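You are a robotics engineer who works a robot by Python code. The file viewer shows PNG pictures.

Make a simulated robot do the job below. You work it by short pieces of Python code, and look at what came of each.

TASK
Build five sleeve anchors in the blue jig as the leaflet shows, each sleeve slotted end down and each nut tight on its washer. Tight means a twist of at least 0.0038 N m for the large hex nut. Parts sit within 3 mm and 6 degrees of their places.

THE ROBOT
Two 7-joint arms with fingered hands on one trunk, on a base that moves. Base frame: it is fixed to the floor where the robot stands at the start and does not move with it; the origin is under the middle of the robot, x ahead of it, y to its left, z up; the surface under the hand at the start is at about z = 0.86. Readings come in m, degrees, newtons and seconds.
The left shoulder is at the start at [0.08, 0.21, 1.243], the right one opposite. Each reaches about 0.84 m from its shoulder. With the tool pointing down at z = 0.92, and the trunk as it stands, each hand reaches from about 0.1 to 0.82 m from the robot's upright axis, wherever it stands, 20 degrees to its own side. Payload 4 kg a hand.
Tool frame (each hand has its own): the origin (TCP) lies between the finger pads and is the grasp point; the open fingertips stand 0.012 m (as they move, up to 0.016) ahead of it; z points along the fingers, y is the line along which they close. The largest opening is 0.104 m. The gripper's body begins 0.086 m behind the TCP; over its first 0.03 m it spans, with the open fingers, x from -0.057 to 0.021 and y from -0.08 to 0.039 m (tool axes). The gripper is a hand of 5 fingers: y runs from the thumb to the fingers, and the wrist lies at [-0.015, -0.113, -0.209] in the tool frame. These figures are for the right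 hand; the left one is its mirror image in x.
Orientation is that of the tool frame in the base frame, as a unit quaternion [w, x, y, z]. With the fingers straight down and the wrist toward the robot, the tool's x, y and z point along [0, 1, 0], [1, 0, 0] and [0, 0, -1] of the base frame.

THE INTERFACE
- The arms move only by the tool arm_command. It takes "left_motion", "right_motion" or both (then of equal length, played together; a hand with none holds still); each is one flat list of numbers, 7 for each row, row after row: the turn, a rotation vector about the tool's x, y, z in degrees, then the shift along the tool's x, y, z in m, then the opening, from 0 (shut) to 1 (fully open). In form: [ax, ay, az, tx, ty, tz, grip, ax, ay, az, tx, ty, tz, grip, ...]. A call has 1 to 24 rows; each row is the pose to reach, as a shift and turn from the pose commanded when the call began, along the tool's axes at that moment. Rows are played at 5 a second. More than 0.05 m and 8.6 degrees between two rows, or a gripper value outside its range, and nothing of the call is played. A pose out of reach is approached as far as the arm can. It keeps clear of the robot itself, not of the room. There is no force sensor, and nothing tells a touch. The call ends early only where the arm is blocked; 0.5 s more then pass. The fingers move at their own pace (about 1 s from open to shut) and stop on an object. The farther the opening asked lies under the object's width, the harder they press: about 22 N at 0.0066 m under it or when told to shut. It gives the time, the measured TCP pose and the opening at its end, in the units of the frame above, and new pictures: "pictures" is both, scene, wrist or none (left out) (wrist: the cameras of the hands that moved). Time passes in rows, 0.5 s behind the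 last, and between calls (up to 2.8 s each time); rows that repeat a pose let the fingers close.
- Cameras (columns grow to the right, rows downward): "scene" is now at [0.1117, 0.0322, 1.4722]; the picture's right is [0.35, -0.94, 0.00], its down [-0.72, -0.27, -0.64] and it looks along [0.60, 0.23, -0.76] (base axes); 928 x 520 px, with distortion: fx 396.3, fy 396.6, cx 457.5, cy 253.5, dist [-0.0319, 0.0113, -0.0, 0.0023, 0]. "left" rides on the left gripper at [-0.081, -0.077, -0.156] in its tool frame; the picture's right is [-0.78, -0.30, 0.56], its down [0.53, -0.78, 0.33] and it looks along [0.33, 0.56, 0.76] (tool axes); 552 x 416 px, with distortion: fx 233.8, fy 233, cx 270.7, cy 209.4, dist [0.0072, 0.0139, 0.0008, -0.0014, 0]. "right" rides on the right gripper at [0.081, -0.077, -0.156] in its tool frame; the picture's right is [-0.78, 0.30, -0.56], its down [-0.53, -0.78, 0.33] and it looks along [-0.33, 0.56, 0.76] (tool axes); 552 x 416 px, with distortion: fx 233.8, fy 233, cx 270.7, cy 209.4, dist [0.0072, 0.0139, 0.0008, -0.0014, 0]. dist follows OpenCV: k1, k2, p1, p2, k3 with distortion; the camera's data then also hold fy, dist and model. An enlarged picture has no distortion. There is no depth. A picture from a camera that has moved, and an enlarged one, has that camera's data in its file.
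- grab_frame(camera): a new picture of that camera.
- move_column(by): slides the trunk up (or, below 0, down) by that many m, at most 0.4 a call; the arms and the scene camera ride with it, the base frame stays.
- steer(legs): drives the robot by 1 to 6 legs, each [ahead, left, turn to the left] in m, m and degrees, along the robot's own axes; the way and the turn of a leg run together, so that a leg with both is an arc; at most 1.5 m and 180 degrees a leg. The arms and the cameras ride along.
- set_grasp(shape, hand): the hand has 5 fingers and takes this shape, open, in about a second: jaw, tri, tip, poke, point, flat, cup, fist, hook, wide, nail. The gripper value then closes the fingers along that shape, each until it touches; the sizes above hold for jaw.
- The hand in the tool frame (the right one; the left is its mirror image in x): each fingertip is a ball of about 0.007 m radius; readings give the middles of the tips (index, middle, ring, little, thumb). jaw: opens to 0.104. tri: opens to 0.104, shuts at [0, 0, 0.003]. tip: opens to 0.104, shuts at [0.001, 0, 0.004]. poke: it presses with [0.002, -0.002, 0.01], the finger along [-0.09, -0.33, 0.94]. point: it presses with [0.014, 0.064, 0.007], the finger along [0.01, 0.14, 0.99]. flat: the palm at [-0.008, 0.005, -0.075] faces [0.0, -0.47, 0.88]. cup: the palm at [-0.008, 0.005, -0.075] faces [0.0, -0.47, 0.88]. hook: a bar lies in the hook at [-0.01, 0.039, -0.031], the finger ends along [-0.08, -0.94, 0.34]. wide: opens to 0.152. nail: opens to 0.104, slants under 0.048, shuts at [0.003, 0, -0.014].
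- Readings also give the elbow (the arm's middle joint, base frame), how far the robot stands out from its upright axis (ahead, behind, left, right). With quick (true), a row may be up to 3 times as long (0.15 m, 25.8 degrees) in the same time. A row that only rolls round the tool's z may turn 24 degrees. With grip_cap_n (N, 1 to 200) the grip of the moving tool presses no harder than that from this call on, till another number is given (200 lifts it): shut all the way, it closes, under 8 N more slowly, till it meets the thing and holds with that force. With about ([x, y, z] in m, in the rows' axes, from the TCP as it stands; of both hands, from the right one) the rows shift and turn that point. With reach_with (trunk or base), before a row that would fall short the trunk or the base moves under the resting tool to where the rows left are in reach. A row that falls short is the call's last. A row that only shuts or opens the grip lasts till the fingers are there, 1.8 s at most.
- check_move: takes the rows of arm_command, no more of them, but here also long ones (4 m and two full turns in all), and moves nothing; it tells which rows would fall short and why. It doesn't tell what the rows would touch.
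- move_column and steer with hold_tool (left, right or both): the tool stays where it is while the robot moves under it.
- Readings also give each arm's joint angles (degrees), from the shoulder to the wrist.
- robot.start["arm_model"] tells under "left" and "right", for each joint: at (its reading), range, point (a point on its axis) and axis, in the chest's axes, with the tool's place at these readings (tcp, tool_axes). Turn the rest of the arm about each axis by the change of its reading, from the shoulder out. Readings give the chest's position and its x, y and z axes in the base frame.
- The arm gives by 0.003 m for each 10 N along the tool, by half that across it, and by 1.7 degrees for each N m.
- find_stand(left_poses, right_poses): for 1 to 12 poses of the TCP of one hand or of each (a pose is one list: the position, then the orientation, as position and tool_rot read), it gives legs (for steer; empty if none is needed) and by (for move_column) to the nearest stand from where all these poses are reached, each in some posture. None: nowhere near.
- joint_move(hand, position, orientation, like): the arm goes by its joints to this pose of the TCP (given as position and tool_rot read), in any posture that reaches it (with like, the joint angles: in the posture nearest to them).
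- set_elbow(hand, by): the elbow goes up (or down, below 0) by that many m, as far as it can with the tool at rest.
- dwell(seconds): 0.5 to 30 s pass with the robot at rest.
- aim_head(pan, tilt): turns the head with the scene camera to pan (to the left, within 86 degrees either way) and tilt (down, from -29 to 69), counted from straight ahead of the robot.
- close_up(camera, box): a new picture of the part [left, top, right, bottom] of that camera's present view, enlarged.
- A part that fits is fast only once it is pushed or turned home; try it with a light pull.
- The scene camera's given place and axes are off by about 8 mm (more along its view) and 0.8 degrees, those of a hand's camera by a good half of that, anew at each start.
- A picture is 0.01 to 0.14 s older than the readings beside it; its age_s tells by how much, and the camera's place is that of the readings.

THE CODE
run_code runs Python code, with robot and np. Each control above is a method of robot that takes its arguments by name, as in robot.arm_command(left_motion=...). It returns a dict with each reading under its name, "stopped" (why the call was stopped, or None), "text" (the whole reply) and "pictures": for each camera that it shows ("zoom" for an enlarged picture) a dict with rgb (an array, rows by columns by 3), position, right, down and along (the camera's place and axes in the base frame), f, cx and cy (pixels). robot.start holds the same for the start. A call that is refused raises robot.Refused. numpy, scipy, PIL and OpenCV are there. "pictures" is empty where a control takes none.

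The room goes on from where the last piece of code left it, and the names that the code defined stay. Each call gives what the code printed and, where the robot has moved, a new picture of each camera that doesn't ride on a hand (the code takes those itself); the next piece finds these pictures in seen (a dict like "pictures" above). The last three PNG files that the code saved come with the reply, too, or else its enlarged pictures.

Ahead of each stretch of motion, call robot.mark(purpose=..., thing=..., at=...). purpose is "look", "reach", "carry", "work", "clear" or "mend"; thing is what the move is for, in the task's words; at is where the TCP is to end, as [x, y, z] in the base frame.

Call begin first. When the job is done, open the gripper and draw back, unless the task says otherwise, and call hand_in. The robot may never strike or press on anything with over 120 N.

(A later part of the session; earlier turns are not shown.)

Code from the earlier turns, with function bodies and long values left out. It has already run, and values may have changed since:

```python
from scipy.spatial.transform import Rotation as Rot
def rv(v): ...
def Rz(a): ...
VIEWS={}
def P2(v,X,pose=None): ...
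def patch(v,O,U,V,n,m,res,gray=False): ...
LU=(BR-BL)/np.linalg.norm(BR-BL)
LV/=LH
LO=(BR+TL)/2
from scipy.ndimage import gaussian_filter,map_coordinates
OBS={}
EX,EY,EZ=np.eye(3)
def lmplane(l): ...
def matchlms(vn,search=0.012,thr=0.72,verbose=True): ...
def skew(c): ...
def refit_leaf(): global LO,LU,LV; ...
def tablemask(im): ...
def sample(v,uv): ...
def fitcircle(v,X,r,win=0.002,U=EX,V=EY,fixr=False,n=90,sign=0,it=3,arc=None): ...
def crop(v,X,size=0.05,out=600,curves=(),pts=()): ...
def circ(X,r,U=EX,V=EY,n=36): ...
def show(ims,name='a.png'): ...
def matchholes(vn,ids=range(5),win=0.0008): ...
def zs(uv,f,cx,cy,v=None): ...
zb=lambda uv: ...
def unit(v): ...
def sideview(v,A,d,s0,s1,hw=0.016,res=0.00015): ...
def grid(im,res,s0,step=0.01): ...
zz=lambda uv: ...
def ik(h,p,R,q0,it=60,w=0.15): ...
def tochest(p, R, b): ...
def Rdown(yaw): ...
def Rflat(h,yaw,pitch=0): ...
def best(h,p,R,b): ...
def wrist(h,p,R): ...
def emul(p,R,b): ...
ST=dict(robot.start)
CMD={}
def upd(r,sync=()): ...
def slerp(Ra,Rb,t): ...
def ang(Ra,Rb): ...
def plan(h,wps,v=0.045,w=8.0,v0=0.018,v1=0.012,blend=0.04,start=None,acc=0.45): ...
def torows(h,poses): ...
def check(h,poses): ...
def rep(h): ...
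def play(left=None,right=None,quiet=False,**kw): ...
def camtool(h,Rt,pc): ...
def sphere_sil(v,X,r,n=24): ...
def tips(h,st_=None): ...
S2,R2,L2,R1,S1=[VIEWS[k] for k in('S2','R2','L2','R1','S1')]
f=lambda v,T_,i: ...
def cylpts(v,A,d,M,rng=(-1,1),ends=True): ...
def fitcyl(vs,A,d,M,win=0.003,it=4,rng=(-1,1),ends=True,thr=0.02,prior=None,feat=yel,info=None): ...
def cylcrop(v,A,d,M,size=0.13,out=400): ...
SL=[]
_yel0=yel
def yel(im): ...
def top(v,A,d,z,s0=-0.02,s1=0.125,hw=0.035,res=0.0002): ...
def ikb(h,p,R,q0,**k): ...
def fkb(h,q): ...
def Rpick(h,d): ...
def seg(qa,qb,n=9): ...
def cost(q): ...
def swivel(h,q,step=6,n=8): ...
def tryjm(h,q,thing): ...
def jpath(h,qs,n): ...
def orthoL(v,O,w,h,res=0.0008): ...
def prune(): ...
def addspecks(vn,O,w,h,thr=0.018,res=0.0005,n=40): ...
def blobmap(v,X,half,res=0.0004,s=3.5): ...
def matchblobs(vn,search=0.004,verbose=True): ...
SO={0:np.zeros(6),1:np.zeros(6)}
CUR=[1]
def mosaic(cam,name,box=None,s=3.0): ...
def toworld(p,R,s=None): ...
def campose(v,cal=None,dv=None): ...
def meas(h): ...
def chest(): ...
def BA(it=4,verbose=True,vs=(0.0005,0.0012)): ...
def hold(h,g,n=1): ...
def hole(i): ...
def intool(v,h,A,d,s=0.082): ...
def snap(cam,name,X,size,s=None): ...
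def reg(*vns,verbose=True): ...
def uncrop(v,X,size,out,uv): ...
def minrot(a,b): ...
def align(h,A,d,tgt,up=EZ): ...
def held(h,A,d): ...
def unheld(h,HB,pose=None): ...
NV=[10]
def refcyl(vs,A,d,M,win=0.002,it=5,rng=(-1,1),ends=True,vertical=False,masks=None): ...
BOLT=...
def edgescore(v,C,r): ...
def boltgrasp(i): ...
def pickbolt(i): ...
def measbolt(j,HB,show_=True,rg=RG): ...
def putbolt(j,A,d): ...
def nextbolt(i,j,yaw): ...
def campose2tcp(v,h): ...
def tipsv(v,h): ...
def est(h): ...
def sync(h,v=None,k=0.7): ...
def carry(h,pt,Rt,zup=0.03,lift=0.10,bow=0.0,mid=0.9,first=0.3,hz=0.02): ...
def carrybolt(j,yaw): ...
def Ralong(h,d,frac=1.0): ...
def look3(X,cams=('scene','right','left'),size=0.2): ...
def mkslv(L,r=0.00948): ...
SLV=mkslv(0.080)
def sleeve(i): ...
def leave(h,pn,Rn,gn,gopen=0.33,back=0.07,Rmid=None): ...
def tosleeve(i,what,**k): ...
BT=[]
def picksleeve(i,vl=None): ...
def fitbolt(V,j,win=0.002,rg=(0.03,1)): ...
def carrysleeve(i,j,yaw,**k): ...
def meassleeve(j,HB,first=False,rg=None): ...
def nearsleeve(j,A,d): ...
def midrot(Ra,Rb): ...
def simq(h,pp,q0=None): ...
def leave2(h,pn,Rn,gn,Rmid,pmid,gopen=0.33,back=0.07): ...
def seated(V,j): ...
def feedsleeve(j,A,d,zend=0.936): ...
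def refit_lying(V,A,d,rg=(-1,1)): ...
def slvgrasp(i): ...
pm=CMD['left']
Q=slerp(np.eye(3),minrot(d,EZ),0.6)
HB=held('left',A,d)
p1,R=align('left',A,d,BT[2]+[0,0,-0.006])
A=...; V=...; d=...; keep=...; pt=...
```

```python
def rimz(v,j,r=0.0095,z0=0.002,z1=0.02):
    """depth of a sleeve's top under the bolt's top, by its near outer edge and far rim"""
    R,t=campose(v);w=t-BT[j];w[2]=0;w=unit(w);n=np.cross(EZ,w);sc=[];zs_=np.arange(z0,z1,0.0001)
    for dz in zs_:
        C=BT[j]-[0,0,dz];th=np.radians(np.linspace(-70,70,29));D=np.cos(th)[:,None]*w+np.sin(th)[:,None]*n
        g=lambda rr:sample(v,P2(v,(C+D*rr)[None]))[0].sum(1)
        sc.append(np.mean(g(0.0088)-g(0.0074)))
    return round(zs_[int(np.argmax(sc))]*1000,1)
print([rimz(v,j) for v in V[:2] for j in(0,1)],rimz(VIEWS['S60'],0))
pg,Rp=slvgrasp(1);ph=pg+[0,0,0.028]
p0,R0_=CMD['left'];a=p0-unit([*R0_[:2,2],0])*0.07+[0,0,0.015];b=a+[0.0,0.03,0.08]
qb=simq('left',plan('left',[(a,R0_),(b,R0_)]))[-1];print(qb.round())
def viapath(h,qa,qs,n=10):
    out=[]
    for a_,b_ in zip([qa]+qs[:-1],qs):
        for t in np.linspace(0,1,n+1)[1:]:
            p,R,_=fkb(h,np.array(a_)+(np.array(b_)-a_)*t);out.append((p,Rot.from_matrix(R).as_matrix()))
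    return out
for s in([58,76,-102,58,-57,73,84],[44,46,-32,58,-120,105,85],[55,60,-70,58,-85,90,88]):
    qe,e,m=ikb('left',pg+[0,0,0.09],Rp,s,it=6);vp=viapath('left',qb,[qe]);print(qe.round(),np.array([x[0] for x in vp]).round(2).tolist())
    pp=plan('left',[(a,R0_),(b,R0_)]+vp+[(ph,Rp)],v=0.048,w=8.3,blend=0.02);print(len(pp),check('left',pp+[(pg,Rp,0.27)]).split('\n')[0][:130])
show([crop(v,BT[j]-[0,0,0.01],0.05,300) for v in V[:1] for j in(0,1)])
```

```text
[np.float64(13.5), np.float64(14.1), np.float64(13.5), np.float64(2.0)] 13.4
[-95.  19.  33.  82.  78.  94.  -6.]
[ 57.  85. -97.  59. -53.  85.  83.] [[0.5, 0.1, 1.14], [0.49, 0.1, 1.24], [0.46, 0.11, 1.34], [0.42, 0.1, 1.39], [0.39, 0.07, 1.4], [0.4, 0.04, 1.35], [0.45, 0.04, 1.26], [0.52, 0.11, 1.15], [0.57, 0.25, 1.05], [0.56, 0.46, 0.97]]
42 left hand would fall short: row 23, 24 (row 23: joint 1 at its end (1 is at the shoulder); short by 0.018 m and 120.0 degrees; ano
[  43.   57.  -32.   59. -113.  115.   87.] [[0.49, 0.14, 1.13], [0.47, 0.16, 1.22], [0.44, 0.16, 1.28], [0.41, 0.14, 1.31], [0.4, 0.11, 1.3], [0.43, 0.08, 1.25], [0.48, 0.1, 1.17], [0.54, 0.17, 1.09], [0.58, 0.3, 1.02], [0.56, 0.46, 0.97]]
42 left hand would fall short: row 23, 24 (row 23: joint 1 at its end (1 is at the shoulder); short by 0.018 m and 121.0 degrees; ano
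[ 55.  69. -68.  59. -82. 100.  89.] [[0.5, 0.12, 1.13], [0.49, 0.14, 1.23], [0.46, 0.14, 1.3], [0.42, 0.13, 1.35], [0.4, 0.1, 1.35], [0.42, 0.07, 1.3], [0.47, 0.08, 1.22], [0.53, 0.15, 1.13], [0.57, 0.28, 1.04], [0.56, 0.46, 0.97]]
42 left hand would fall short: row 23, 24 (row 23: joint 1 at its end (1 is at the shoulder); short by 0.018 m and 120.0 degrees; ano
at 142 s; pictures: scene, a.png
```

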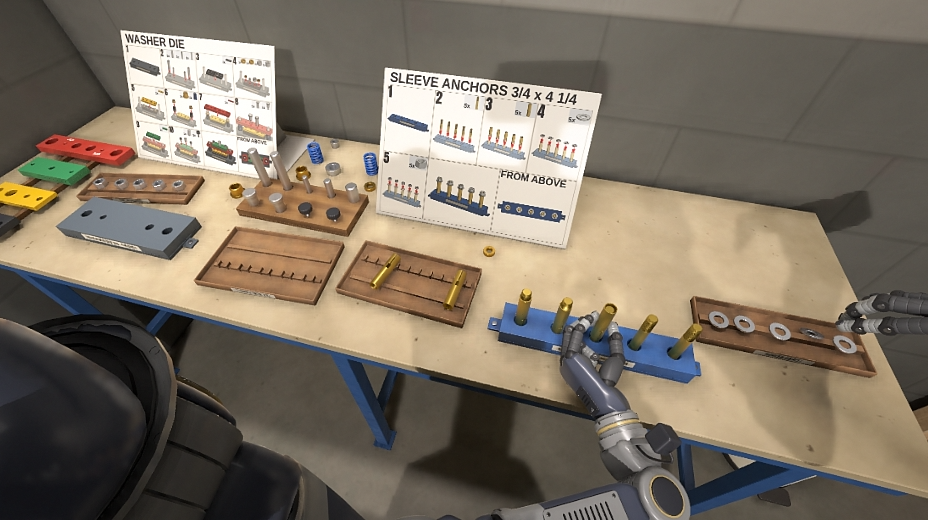

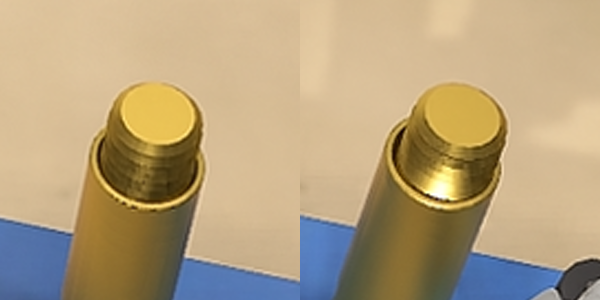

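```python
def torows(h,poses):
    p0,R0_=CMD[h];rows=[];last=np.zeros(3)
    for p,R,g in poses:
        r=Rot.from_matrix(R0_.T@R).as_rotvec(degrees=True);n=np.linalg.norm(r)
        if n>1e-6: r=min([r*(n+360*k)/n for k in(-1,0,1)],key=lambda x:np.linalg.norm(x-last))
        last=r;rows+=list(r)+list(R0_.T@(p-p0))+[float(np.clip(g,0,1))]
    return [float(x) for x in rows]
def revpath(p0,R0_,pn,Rn,pm,Rm,pm2=None,gopen=0.33,gn=0.27):
    a=p0-unit([*R0_[:2,2],0])*0.07+[0,0,0.015];b=a+[0.01,0.02,0.09]
    W=[(a,R0_,gopen),(b,slerp(R0_,Rm,0.2),gopen),(np.array(pm),Rm,gn),(pn+[0,-0.03,0.07] if pm2 is None else np.array(pm2),slerp(Rm,Rn,0.7),gn),(pn,Rn,gn)]
    return plan('left',W,v=0.048,w=8.3,v0=0.018,v1=0.02,blend=0.04,acc=0.6,start=(p0,R0_,gopen))
Rm0=midrot(R0_,Rp)
for nm,Rm in(('geo',Rm0),('up20',rv([0,-20,0])@Rm0),('right20',Rz(-20)@Rm0),('left20',Rz(20)@Rm0)):
  for pm in([0.58,0.15,1.08],[0.64,0.12,1.10],[0.62,0.25,1.06],[0.58,0.0,1.12]):
    pp=revpath(p0,R0_,ph,Rp,pm,Rm);print(nm,pm,len(pp),check('left',pp+[(pg,Rp,0.27)]).split('\n')[0][:120])
```

```text
geo [0.58, 0.15, 1.08] 24 left hand would fall short: row 12, 13, 14, 15, 16, 17, 18, 19, 20, 21, 22, 23, 24 (row 12: joint 1, 5 at its end (1 is 
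geo [0.64, 0.12, 1.1] 24 every row is in reach
geo [0.62, 0.25, 1.06] 24 left hand would fall short: row 15, 16, 17, 18, 19, 20, 21, 22, 23, 24 (row 15: joint 1 at its end (1 is at the shoulder
geo [0.58, 0.0, 1.12] 26 every row is in reach
up20 [0.58, 0.15, 1.08] 25 every row is in reach
up20 [0.64, 0.12, 1.1] 25 every row is in reach
up20 [0.62, 0.25, 1.06] 25 left hand would fall short: row 16, 17, 18, 19, 20, 21, 22, 23, 24 (row 16: joint 1 at its end (1 is at the shoulder); s
up20 [0.58, 0.0, 1.12] 26 every row is in reach
right20 [0.58, 0.15, 1.08] 25 left hand would fall short: row 11, 12 (row 11: joint 1 at its end (1 is at the shoulder); short by 0.005 m and 4.0 degr
right20 [0.64, 0.12, 1.1] 25 every row is in reach
right20 [0.62, 0.25, 1.06] 25 left hand would fall short: row 12, 13, 14, 15, 16, 17, 18, 19, 20, 21, 22, 23, 24 (row 12: joint 1 at its end (1 is at 
right20 [0.58, 0.0, 1.12] 27 every row is in reach
left20 [0.58, 0.15, 1.08] 25 left hand would fall short: row 11, 12, 14, 19, 20, 21, 22, 23, 24 (row 11: joint 1, 5 at its end (1 is at the shoulder)
left20 [0.64, 0.12, 1.1] 25 every row is in reach
left20 [0.62, 0.25, 1.06] 25 left hand would fall short: row 19, 20, 21, 22, 23, 24 (row 19: joint 1, 2 at its end (1 is at the shoulder); short by 0
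left20 [0.58, 0.0, 1.12] 25 every row is in reach
at 142 s; pictures: scene
```

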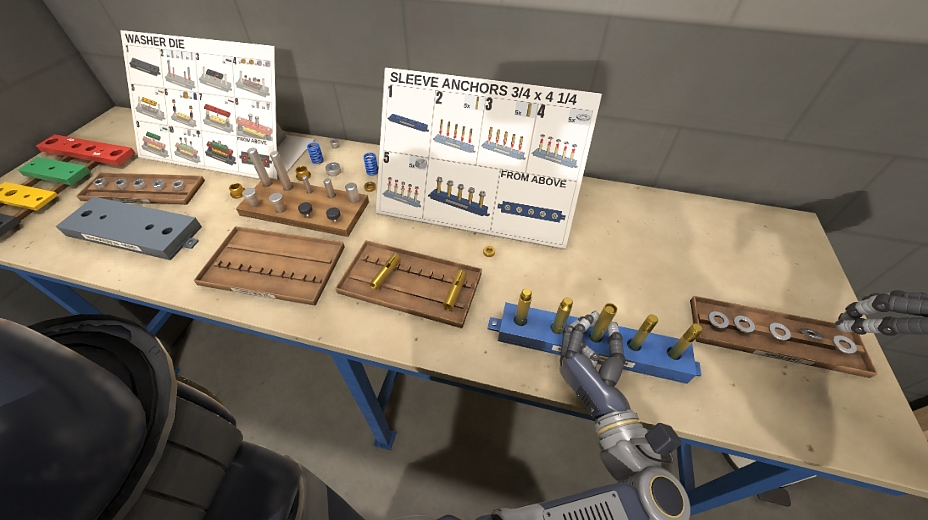

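```python
HS=np.array([[0,0,0.0,0.02],[-0.008,0.025,-0.02,0.014],[0.01,0.025,-0.02,0.014],[0,-0.03,-0.02,0.014],[0,-0.04,-0.06,0.02],[0,0.035,-0.05,0.018],[0.027,0.01,-0.045,0.012],[0.042,0.01,-0.05,0.012],
 [0.04,0.02,-0.085,0.018],[0,0.02,-0.09,0.022],[0.035,-0.02,-0.11,0.025],[0,-0.035,-0.105,0.03],[0.015,-0.071,-0.153,0.04],[0.015,-0.113,-0.209,0.055],[-0.081,-0.077,-0.156,0.035]])
def clear(h,pp,skip=0):
    S=HS.copy()
    if h=='right': S[:,0]*=-1
    out=dict(bolts=9,leaf=9,table=9);LN=np.cross(LU,LV);LN*=-np.sign(LN[0])
    for p,R,g in pp[skip:]:
        X=p+S[:,:3]@R.T
        for B in BT:
            dz=np.maximum(X[:,2]-(B[2]+0.016),0);dr=np.maximum(np.linalg.norm(X[:,:2]-B[:2],axis=1)-0.012,0);out['bolts']=min(out['bolts'],(np.hypot(dz,dr)-S[:,3]).min())
        m=abs((X-LO)@LU)<0.26
        if m.any(): out['leaf']=min(out['leaf'],((X-LO)@LN-S[:,3])[m].min())
        out['table']=min(out['table'],(X[1:,2]-S[1:,3]-0.861).min())
    return {k:round(float(x),3) for k,x in out.items()}
Rm=rv([0,-20,0])@Rm0;sync('left');p0,R0_=CMD['left']
pp=revpath(p0,R0_,ph,Rp,[0.63,0.10,1.12],Rm);print(len(pp),clear('left',pp,3),check('left',pp+[(pg,Rp,0.27)]))
assert clear('left',pp,3)['bolts']>0.012
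robot.mark(purpose='clear',thing='sleeve',at=list(p0));play(left=hold('left',0.33),quiet=True)
robot.mark(purpose='reach',thing='sleeve',at=list(pg));play(left=pp)
vl=mosaic('left','L80',[130,0,552,416],2.7);vs=snap('scene','S80',hole(2)+[0,0,0.04],0.3);reg('L80','S80')
print([rimz(vs,j) for j in range(3)])
show([crop(vl,pg,0.2,600,[cylpts(vl,*SL[i],SLV)[0] for i in(1,4)]),crop(vs,hole(2)+[0,0,0.04],0.3,600)])
```

```text
25 {'bolts': 0.043, 'leaf': 0.14, 'table': 0.054} every row is in reach
left fingertips at the last pose, as now bent (base frame): [[0.548, 0.451, 0.877], [0.565, 0.448, 0.878], [0.582, 0.465, 0.947], [0.594, 0.465, 0.952], [0.558, 0.478, 0.878]]
left t 150.3 p [0.557  0.4619 0.9093] off mm [-0.4 -0.2  0.6] deg [ 0.22 -0.24  0.08] grip 0.0292 q [48.9, 55.0, -48.6, 57.5, -104.6, 105.1, 83.5]
scene [ 6.1 -0.  -4.3] [ 0.56 -0.46 -0.7 ] sd [0.3 0.3 0.4]
left [ 0.2 -5.5 10.4] [ 0.24  0.3  -0.  ] sd [0.2 0.2 0.3]
right [ 3.3  1.3 -5.1] [ 0.21 -0.66 -0.18] sd [0.3 0.3 0.4]
{'table': (0.8604, 0.0002), 'hole': (0.8944, 0.0003)} {0: ([-0.2, -0.2], -0.02), 1: ([0.0, 0.0], 0.0)}
L80 2 med mm 0.25 dv [0.04 0.64 0.57] [-0.011  0.002  0.092]
S80 22 med mm 0.07 dv [-0.15 -0.12 -0.12] [-0.001 -0.002 -0.001]
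[np.float64(13.8), np.float64(14.2), np.float64(13.7)]
at 150 s; pictures: scene, a.png
```

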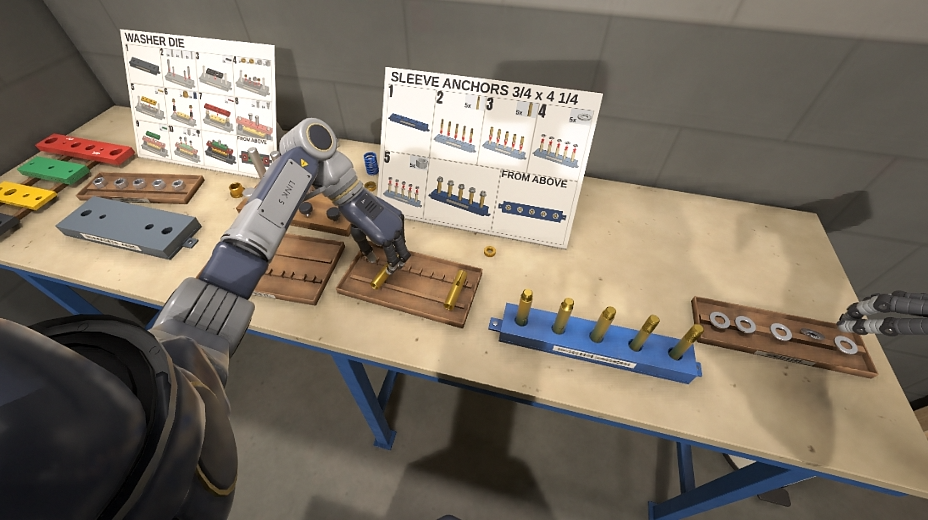

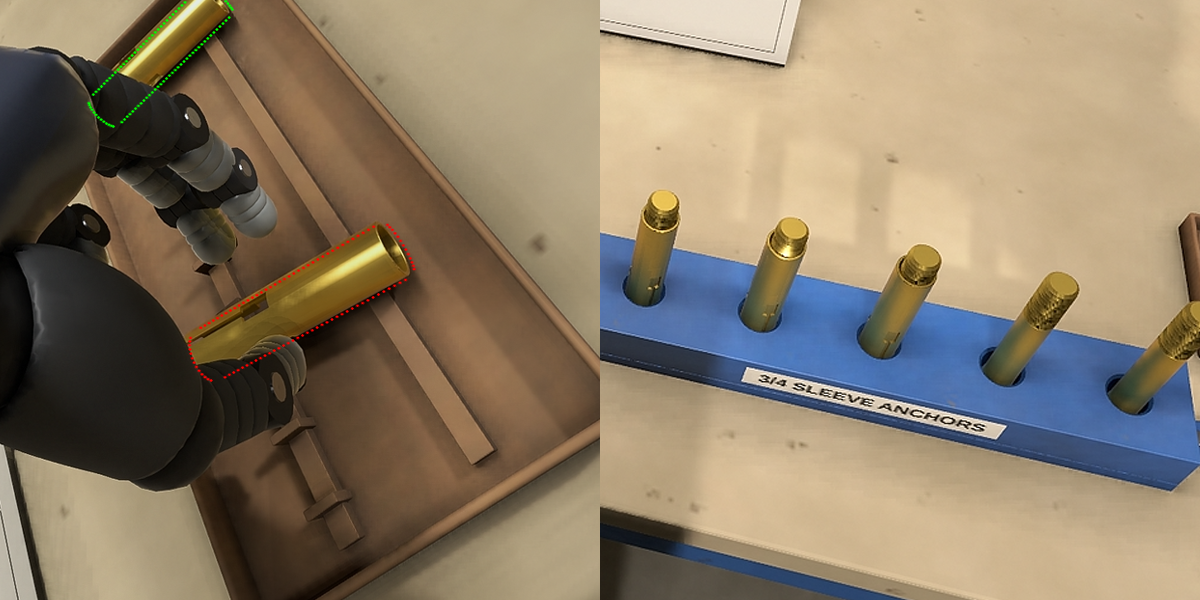

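```python
def relocal(v,objs,win=0.003,it=6):
    v.setdefault('dv',np.zeros(6));sig=0.0009;rs=np.arange(-win-0.0006,win+0.00061,0.00005)
    for k in range(it):
        J=[];GG=[]
        for A,d,M,rg in objs:
            X,N,S,K=cylpts(v,A,d,M,rg);tg=np.cross(N,unit(A-campose(v)[1]))
            im=sum(sample(v,P2(v,X[:,None]+tg[:,None]*o+N[:,None]*rs[None,:,None])) for o in(-0.0006,0,0.0006))/3
            y=gaussian_filter(np.sqrt(im+10),(0,2.5,0));G=np.linalg.norm(np.gradient(y,axis=1),axis=2)/0.05
            yl=_yel0(im);kk=24;pad=np.pad(yl,((0,0),(kk,kk)),mode='edge');cs=np.cumsum(pad,1);n=len(rs)
            ins=(cs[:,kk-6:kk-6+n]-cs[:,0:n])/(kk-6);outs=(cs[:,2*kk:2*kk+n]-cs[:,kk+6:kk+6+n])/(kk-6)
            G=G/(G+2.5)*np.clip((0.2-outs)/0.06,0.15,1)*np.clip((ins-outs)/0.04+0.3,0.1,1);ok=im.sum(-1).min(1)>0;J.append(N[ok]);GG.append(G[ok]**2)
        J=np.vstack(J);G=np.vstack(GG);x=np.zeros(3)
        for _ in range(12):
            wk=G*np.exp(-(rs[None,:]-(J@x)[:,None])**2/2/sig**2);W_=wk.sum(1)+1e-9;e=(wk*rs).sum(1)/W_;w=np.sqrt(W_/np.percentile(W_,70))
            x=np.linalg.lstsq(np.vstack([J*w[:,None],np.eye(3)*1.0]),np.r_[e*w,v['dv'][:3]*1.0],rcond=None)[0]
        v['dv'][:3]-=x;sig=max(0.0002,sig*0.7)
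    print('relocal',(v['dv'][:3]*1000).round(2))
for k in [k for k in OBS if k[0]=='L80']: OBS.pop(k)
vl['dv']=np.zeros(6);relocal(vl,[(*SL[i],SLV,(-1,1)) for i in(1,4)]);print(tipsv(vl,'left')[1],CMD['left'][0])
show([crop(vl,pg,0.2,600,[cylpts(vl,*SL[i],SLV)[0] for i in(1,4)])])
v=picksleeve(1,vl);show([v['rgb']],'b.png')
```

```text
relocal [-0.8   0.98 -1.18]
[0.5567 0.4634 0.9103] [0.5574 0.4621 0.9087]
left t 152.5 p [0.5574 0.4611 0.88  ] off mm [-0.  -1.  -0.7] deg [0.02 0.34 0.08] grip 0.0143 q [48.2, 53.3, -49.9, 54.2, -105.6, 102.2, 80.4]
[[-0.0091, 0.0134, 0.0037], [0.0091, 0.0132, 0.0037]] [-0.0003, -0.0152, 0.0026]
at 152 s; pictures: scene, a.png, b.png
```

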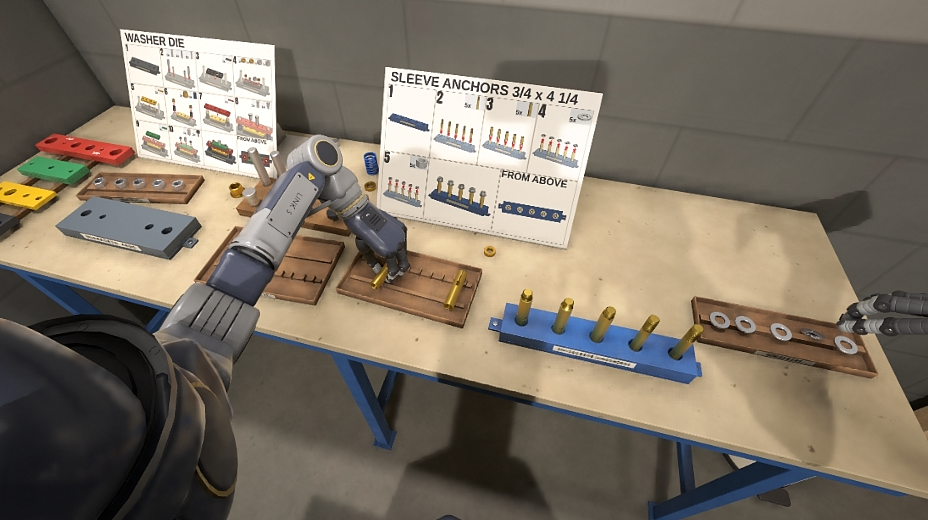

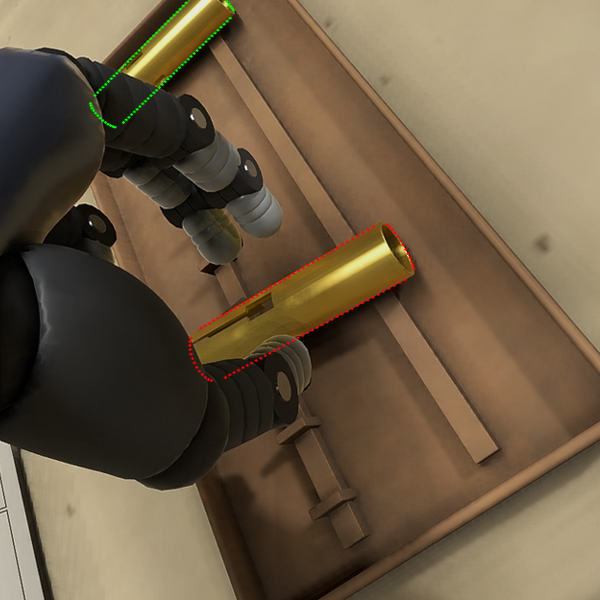

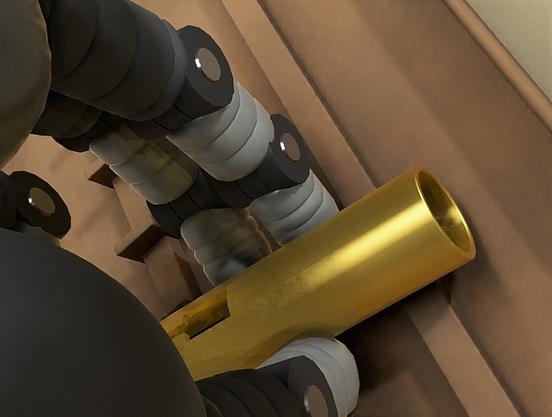

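```python
def revcarry(i,j,yaw,pm,up=20):
    s=sleeve(i)[2];Rt=Rflat('left',yaw,0);pt=BT[j]+[0,0,s+0.014]-Rt[:,2]*0.001;p0,R0_=CMD['left'];Rm=rv([0,-up,0])@midrot(Rt,R0_)
    W=[(p0+[0,0,0.035],R0_),(p0+[0.01,-0.04,0.11],slerp(R0_,Rm,0.3)),(np.array(pm),Rm),(pt+[0,0.01,0.04],slerp(Rm,Rt,0.85)),(pt,Rt)]
    return plan('left',W,v=0.048,w=8.3,v0=0.014,v1=0.014,blend=0.04,acc=0.6),pt,Rt,s
for yaw,pm in((-12,[0.62,0.15,1.11]),(-12,[0.62,0.05,1.11]),(-15,[0.6,0.2,1.1])):
    pp,pt,Rt,s=revcarry(1,3,yaw,pm);low=pt.copy();low[2]=0.937
    txt=check('left',pp+[(low,Rt,0)]);print(len(pp),clear('left',pp),txt.split('\n')[0][:150],simq('left',pp+[(low,Rt,0)]*2)[-1].round())
    if txt.startswith('every'): break
if txt.startswith('every'):
    robot.mark(purpose='carry',thing='sleeve',at=list(pt));play(left=pp)
    A,d,V=meassleeve(3,(np.array([s,0,0.001]),np.array([-1.,0,0])),True)
```

```text
24 {'bolts': 0.021, 'leaf': 0.136, 'table': 0.045} every row is in reach [-88.  48.  77.  38.  28.  73.  27.]
left t 159.5 p [0.5629 0.0042 1.0333] off mm [ 2.2 -0.9  0.4] deg [0.04 0.4  0.15] grip 0.0116 q [-89.6, 42.3, 50.3, 58.0, 58.7, 74.0, 1.6]
tilt [0.6 0.7] {'n': [91, 78, 57], 'ends': [19, 39], 'res': 0.022, 'dr': 0.0} in tool [ 1.3 -0.4  1.2] [0.8 0. ] err [ 1.3 -2.4 14. ]
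at 160 s; pictures: scene, a.png
```

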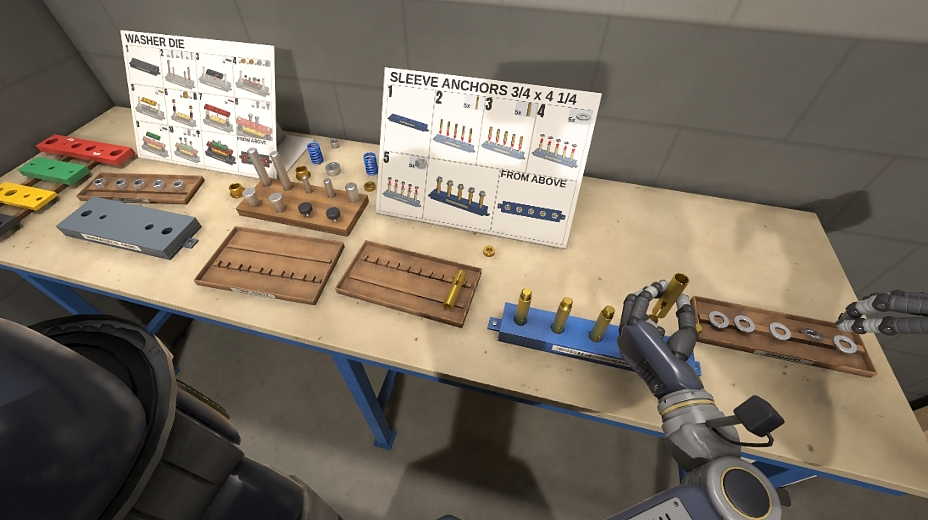

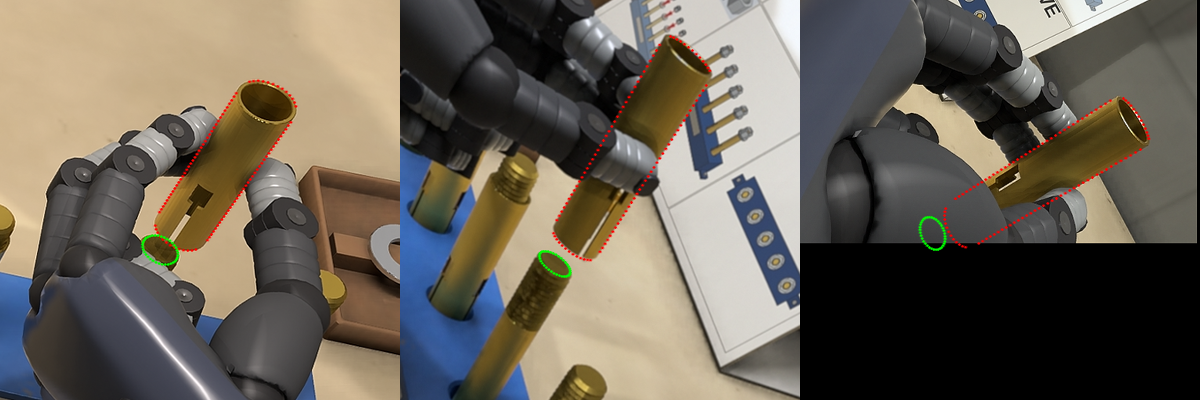

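```python
A,d,V=nearsleeve(3,A,d);assert np.linalg.norm((A-BT[3])[:2])<0.003
feedsleeve(3,A,d,0.939)
```

```text
tilt [-0.1  0.4] {'n': [90, 66, 57], 'ends': [9, 39], 'res': 0.019, 'dr': 0.01} in tool [ 0.2 -0.3  1.4] [0.8 0.1] err [-0.1  0.5  2.8]
tilt [-0.4 -0.2] {'n': [86, 68, 57], 'ends': [9, 39], 'res': 0.017, 'dr': 0.01} in tool [ 0.3 -0.5  1.4] [ 0.7 -0.1] err [ 0.2 -0.4 -9.3]
left t 163.3 p [0.5583 0.006  0.94  ] off mm [-2.1  0.5  1. ] deg [ 0.24 -0.11 -0.07] grip 0.0116 q [-82.7, 40.2, 48.0, 38.4, 54.8, 79.5, 19.3]
tilt [-0.5 -0.2] {'n': [89, 67, 57], 'ends': [11, 38], 'res': 0.018, 'dr': 0.0} in tool [-0.1 -0.3  1.8] [ 0.7 -0.3] err [ -0.7   0.3 -80.2]
at 163 s; pictures: scene, a.png
```

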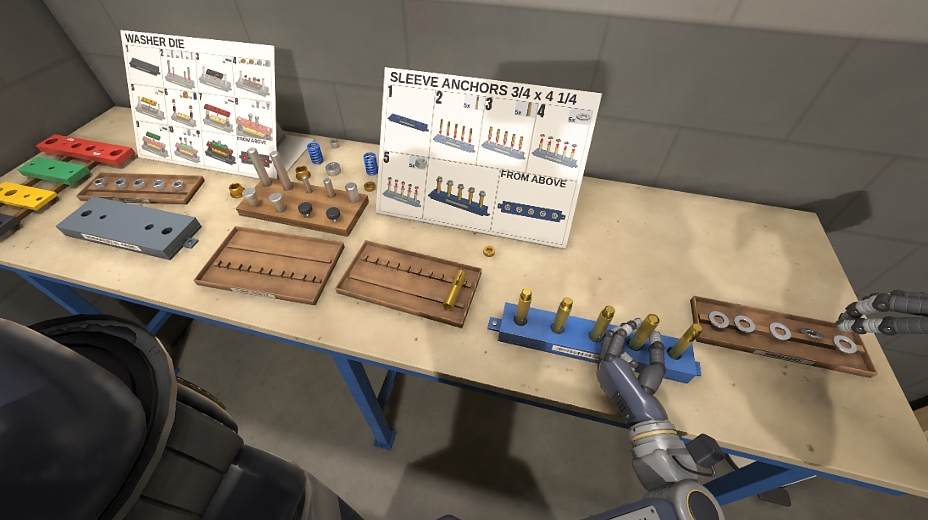

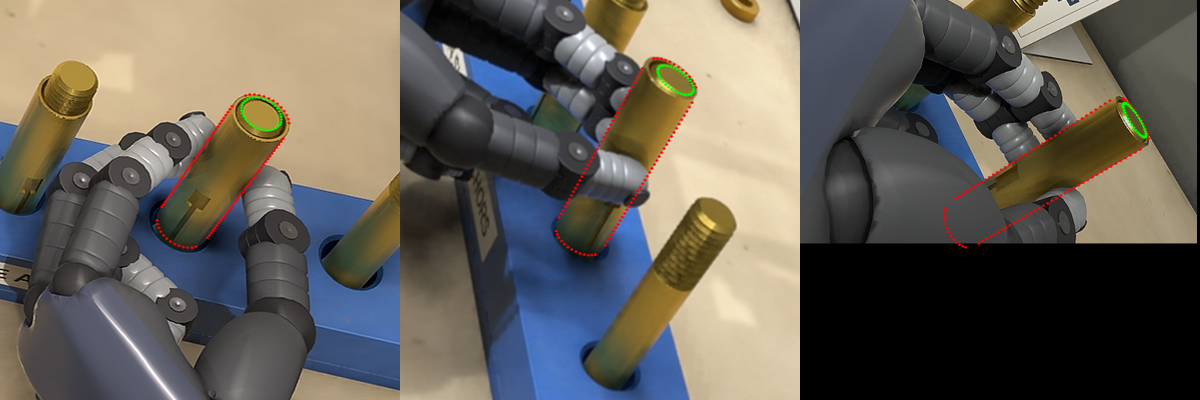

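```python
SH2=np.array([0.015,-0.10,0]);pg,Rp=slvgrasp(4);ph=pg+[0,0,0.05]-SH2
sync('left');p0,R0_=CMD['left'];Rm=rv([0,-20,0])@midrot(R0_,Rp)
pp=revpath(p0,R0_,ph,Rp,[0.63,0.08,1.12],Rm,gopen=0.29,gn=0.26);txt=check('left',pp);print(len(pp),clear('left',pp,3),txt)
assert clear('left',pp,3)['bolts']>0.012 and txt.startswith('every')
robot.mark(purpose='clear',thing='sleeve',at=list(p0));play(left=hold('left',0.29),quiet=True)
robot.mark(purpose='reach',thing='sleeve',at=list(pg));play(left=pp)
def drive(legs):
    r=upd(robot.steer(legs=legs));s=max(SO)+1;SO[s]=SO[CUR[0]].copy();CUR[0]=s
    for h in('left','right'): CMD[h]=est(h)
    print(r['stopped'],ST['robot x, y, heading'],'t',ST['time_s']);return r
drive([[float(SH2[0]),float(SH2[1]),0]])
vs=mosaic('scene','S90',[300,80,830,420],4.5);vr=mosaic('right','R90',[130,0,330,330],4.0);vl=mosaic('left','L90',[130,0,552,416],2.7)
for vn in('S90','R90','L90'): matchlms(vn,search=0.008,thr=0.8);matchblobs(vn,0.004)
BA(verbose=False);reg('S90','R90','L90')
print([rimz(vs,j) for j in range(4)])
show([crop(vl,pg,0.2,600,[cylpts(vl,*SL[4],SLV)[0]]),crop(vs,hole(2)+[0,0,0.04],0.34,600,[circ(B,0.0066) for B in BT])])
```

```text
24 {'bolts': 0.042, 'leaf': 0.159, 'table': 0.074} every row is in reach
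left fingertips at the last pose, as now bent (base frame): [[0.545, 0.409, 0.926], [0.563, 0.41, 0.926], [0.578, 0.427, 0.995], [0.589, 0.429, 1.001], [0.552, 0.437, 0.927]]
left t 170.7 p [0.5537 0.4236 0.932 ] off mm [2.3 2.3 1.3] deg [-0.    0.11 -0.15] grip 0.0264 q [51.0, 52.5, -51.0, 69.5, 77.3, -101.2, -80.4]
None [0.0734, 0.0427, -0.0] t 172.5
S90 matched 41
S90 blobs 35; R90 matched 50
R90 blobs 20; L90 matched 0
L90 blobs 13; scene [ 6.  -0.3 -4.3] [ 0.55 -0.46 -0.69] sd [0.3 0.3 0.4]
left [ 0.2 -5.7 10.6] [0.25 0.29 0.  ] sd [0.2 0.2 0.3]
right [ 3.4  1.2 -5. ] [ 0.21 -0.65 -0.18] sd [0.3 0.3 0.4]
{'table': (0.8604, 0.0002), 'hole': (0.8945, 0.0003)} {0: ([-0.3, -0.0], -0.01), 2: ([-0.5, -0.6], 0.08)}
S90 77 med mm 0.05 dv [ 0.33 -0.06 -0.06] [ 0.031  0.002 -0.09 ]
R90 70 med mm 0.05 dv [ 0.33 -0.12  0.26] [ 0.01  -0.019 -0.074]
L90 13 med mm 0.06 dv [-0.67  0.17  0.38] [-0.043 -0.01   0.037]
[np.float64(13.7), np.float64(13.2), np.float64(13.1), np.float64(14.3)]
at 172 s; pictures: scene, a.png
```

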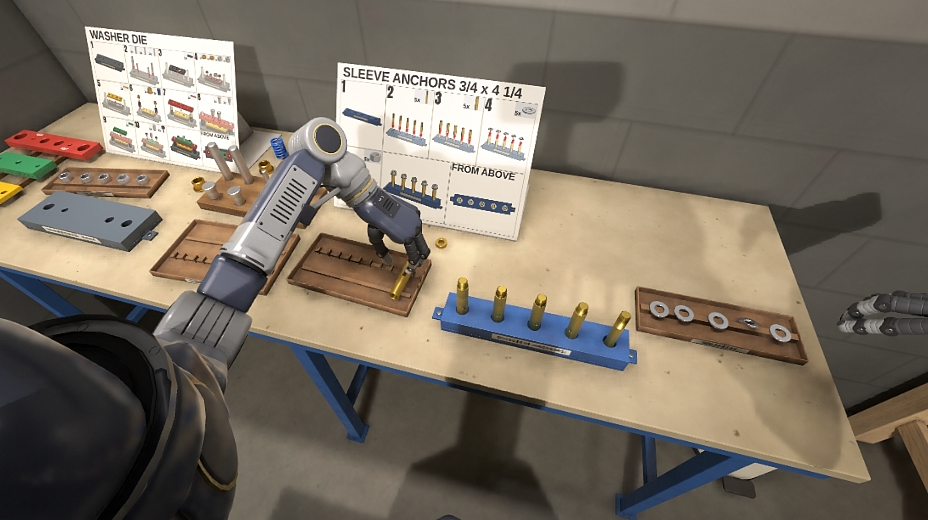

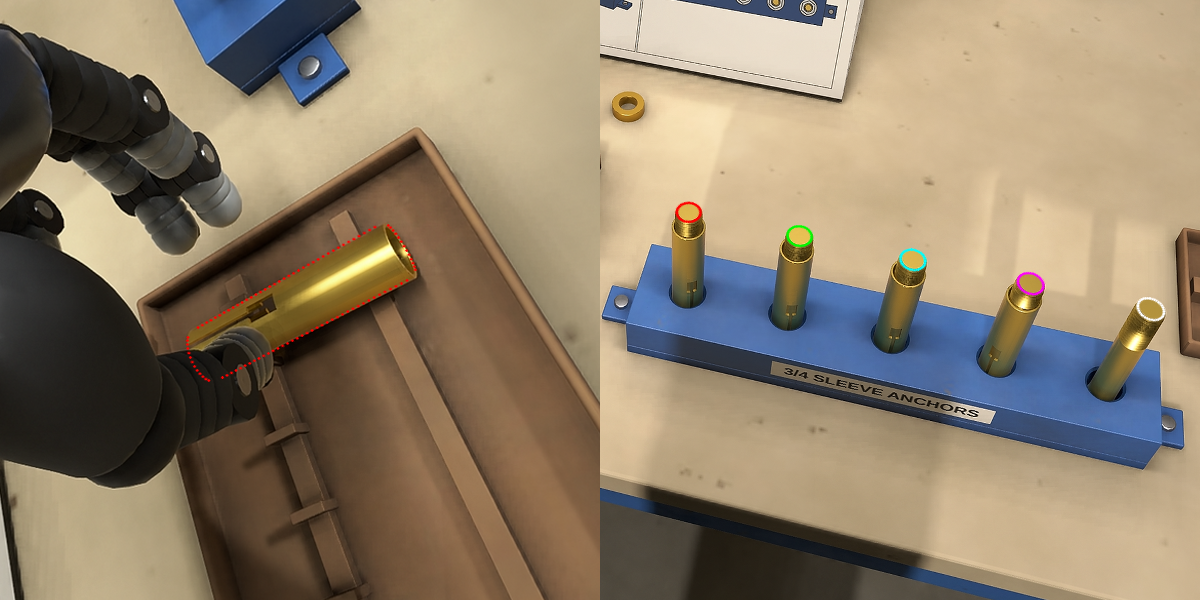

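```python
SO[2][5]+=0;v=picksleeve(4,vl);show([v['rgb']],'b.png')
OPT=[]
for yaw,pm,up in((-10,[0.62,0.05,1.11],20),(-10,[0.62,-0.03,1.11],20),(-10,[0.62,0.05,1.11],0),(-10,[0.6,0.12,1.1],10),(-10,[0.62,0.05,1.11],35)):
    pp,pt,Rt,s=revcarry(4,4,yaw,pm,up);low=pt.copy();low[2]=0.937
    txt=check('left',pp+[(low,Rt,0)]);print(len(pp),clear('left',pp),txt.split('\n')[0][:150]);OPT.append((pp,pt,s,txt))
```

```text
left t 175.8 p [0.5661 0.3197 0.8796] off mm [-0.3 -1.7 -1.1] deg [-0.12  0.11  0.05] grip 0.0132 q [51.1, 47.8, -52.5, 66.3, 73.8, -96.9, -85.8]
[[-0.0081, 0.0128, 0.004], [0.0095, 0.0131, 0.0034]] [0.0005, -0.0147, 0.0032]
24 {'bolts': 0.021, 'leaf': 0.139, 'table': 0.044} every row is in reach
24 {'bolts': 0.021, 'leaf': 0.139, 'table': 0.044} every row is in reach
23 {'bolts': 0.021, 'leaf': 0.14, 'table': 0.045} every row is in reach
23 {'bolts': 0.021, 'leaf': 0.14, 'table': 0.045} every row is in reach
25 {'bolts': 0.021, 'leaf': 0.139, 'table': 0.044} every row is in reach
at 176 s; pictures: scene, b.png
```

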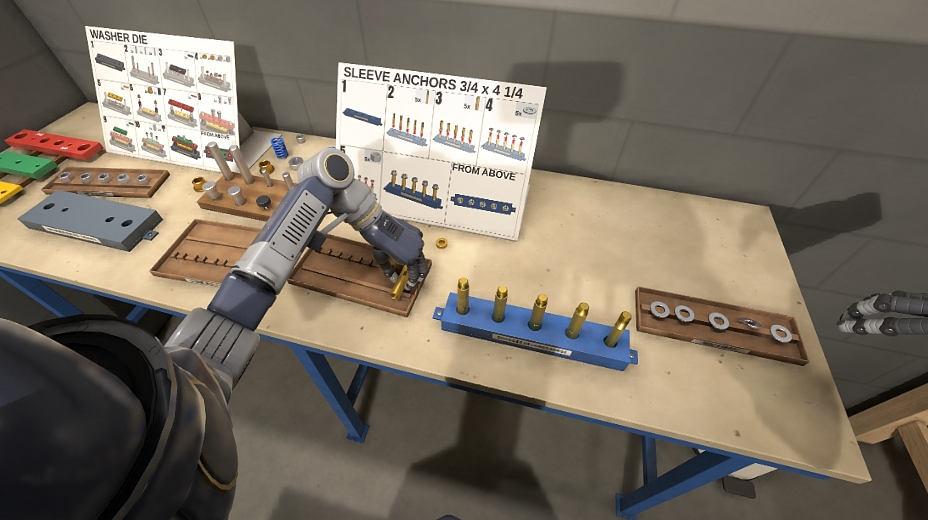

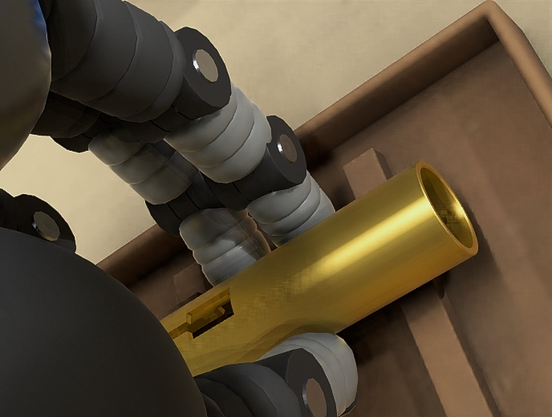

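```python
pp,pt,s,txt=OPT[0]
robot.mark(purpose='carry',thing='sleeve',at=list(pt));play(left=pp)
A,d,V=meassleeve(4,(np.array([s,0,0.001]),np.array([-1.,0,0])),True)
print(refcyl(V[:2],BT[4]-[0,0,0.1075],EZ,BOLT,rng=(0.03,1)),BT[4])
```

```text
left t 182.5 p [ 0.5671 -0.0569  1.0336] off mm [-0.6 -1.   0.8] deg [ 0.01  0.16 -0.14] grip 0.0133 q [-37.2, 34.5, -46.3, 67.2, 113.5, 105.9, -2.3]
tilt [-0.1 -0.8] {'n': [80, 82, 57], 'ends': [18, 39], 'res': 0.021, 'dr': 0.01} in tool [ 0.5 -0.4  1.6] [-0.7 -0. ] err [ 1.1 -1.1 13.9]
(array([ 0.5701, -0.0524,  0.8682]), array([-0.0134, -0.0426,  0.999 ]), {'n': [12, 87], 'ends': [0, 19], 'res': 0.015, 'dr': -0.01}) [ 0.5687 -0.0561  0.9758]
at 183 s; pictures: scene, a.png
```

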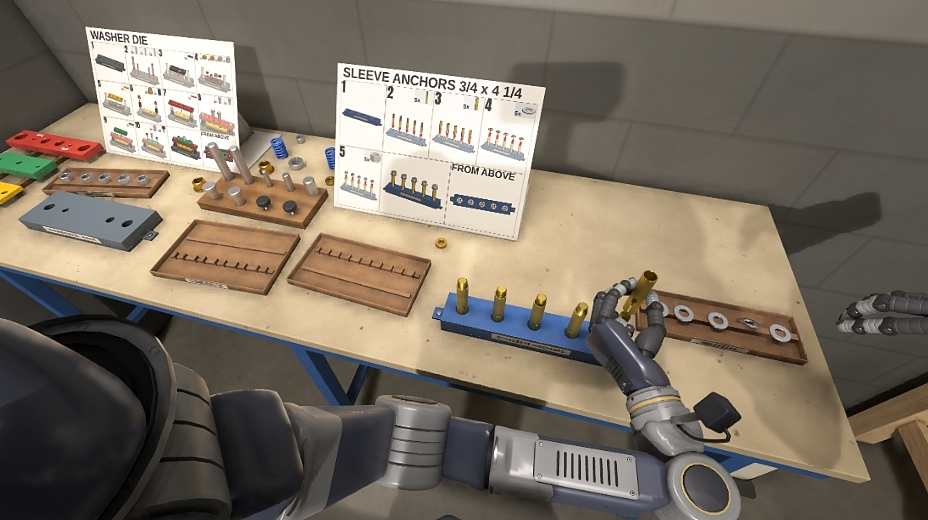

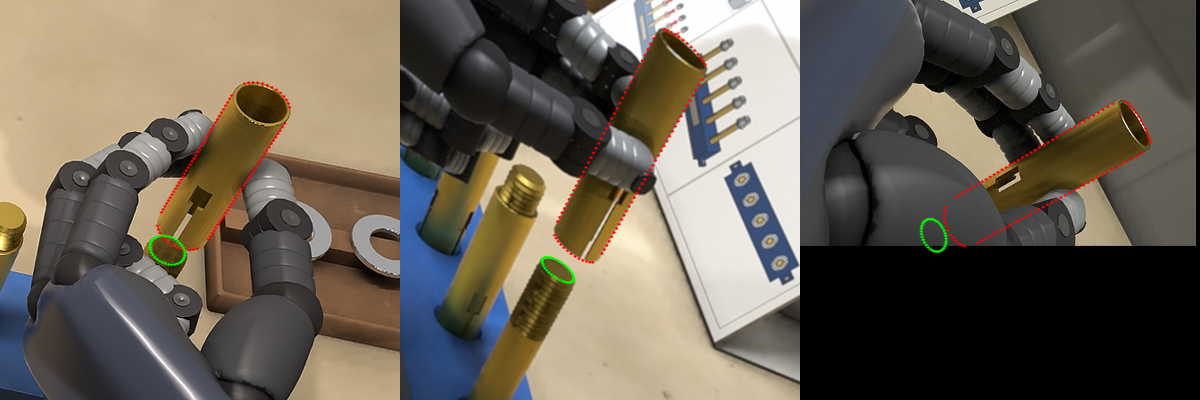

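```python
print(ST['left_elbow'],check('left',[(CMD['left'][0]-[0,0,0.095],CMD['left'][1],0)]).split('\n')[0])
A,d,V=nearsleeve(4,A,d);assert np.linalg.norm((A-BT[4])[:2])<0.003
feedsleeve(4,A,d,0.939)
```

```text
[0.2892, 0.1681, 0.9854] every row is in reach
tilt [-0.4 -0.3] {'n': [82, 66, 56], 'ends': [6, 39], 'res': 0.02, 'dr': 0.01} in tool [ 0.6 -0.6  1.4] [-0.7 -0.2] err [0.1 0.8 3.2]
tilt [-0.2  0.1] {'n': [82, 72, 56], 'ends': [10, 39], 'res': 0.02, 'dr': 0.0} in tool [ 0.1 -0.3  1.4] [-1.  -0.3] err [ -0.  -1. -10.]
left t 186.2 p [ 0.568  -0.056   0.9378] off mm [ 0.7 -0.7 -1.2] deg [-0.51  0.26  0.06] grip 0.0133 q [-43.1, 32.3, -42.6, 50.0, 115.9, 101.6, 15.3]
tilt [ 0.9 -0. ] {'n': [90, 69, 57], 'ends': [12, 39], 'res': 0.018, 'dr': 0.01} in tool [-0.7 -0.4  1.4] [-1.   0.4] err [  0.5  -0.7 -80.8]
at 186 s; pictures: scene, a.png
```

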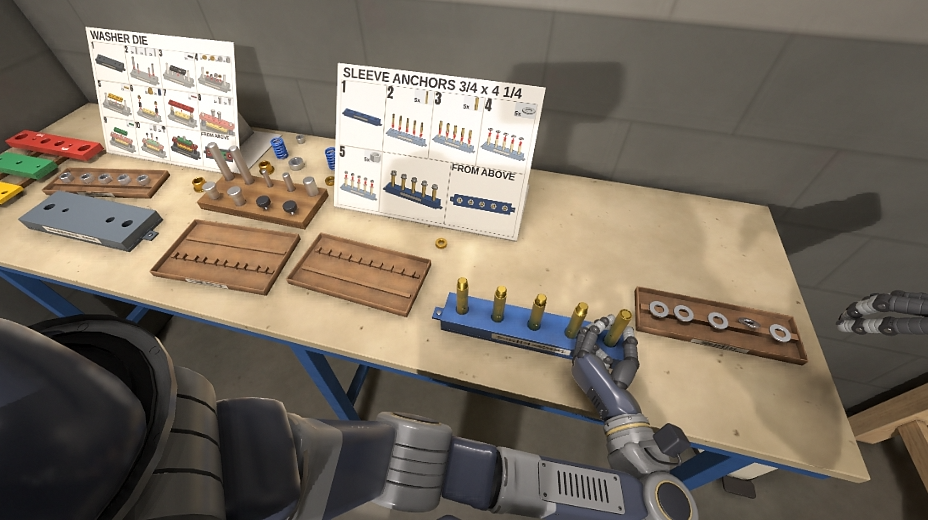

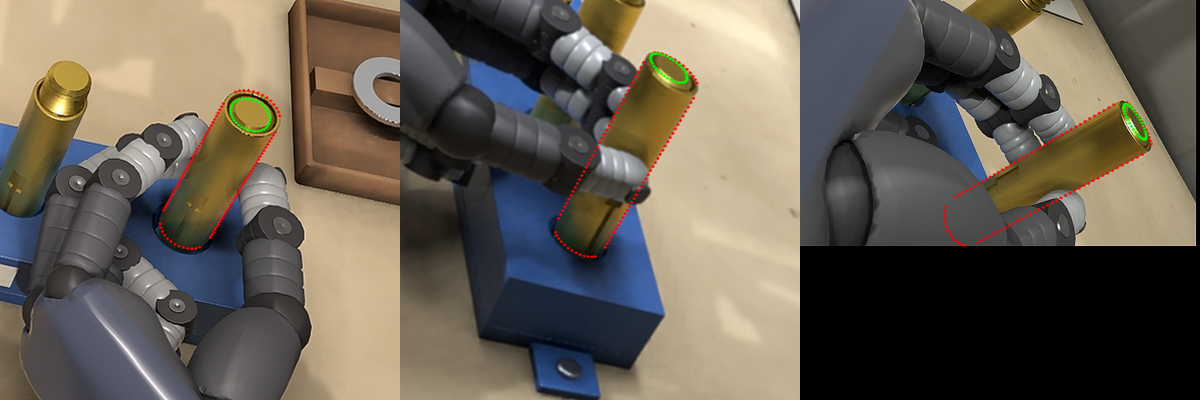

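```python
vs=mosaic('scene','S95',[625,270,830,420],6);vr=mosaic('right','R95',[200,100,330,330],5.0);reg('S95','R95',verbose=False)
X=np.array([0.69,-0.245,0.875])
show([[patch(v,X,-EY,-EX,1200,480,0.00025)] for v in(vs,vr,R1)])
```

```text
at 186 s; pictures: a.png
```

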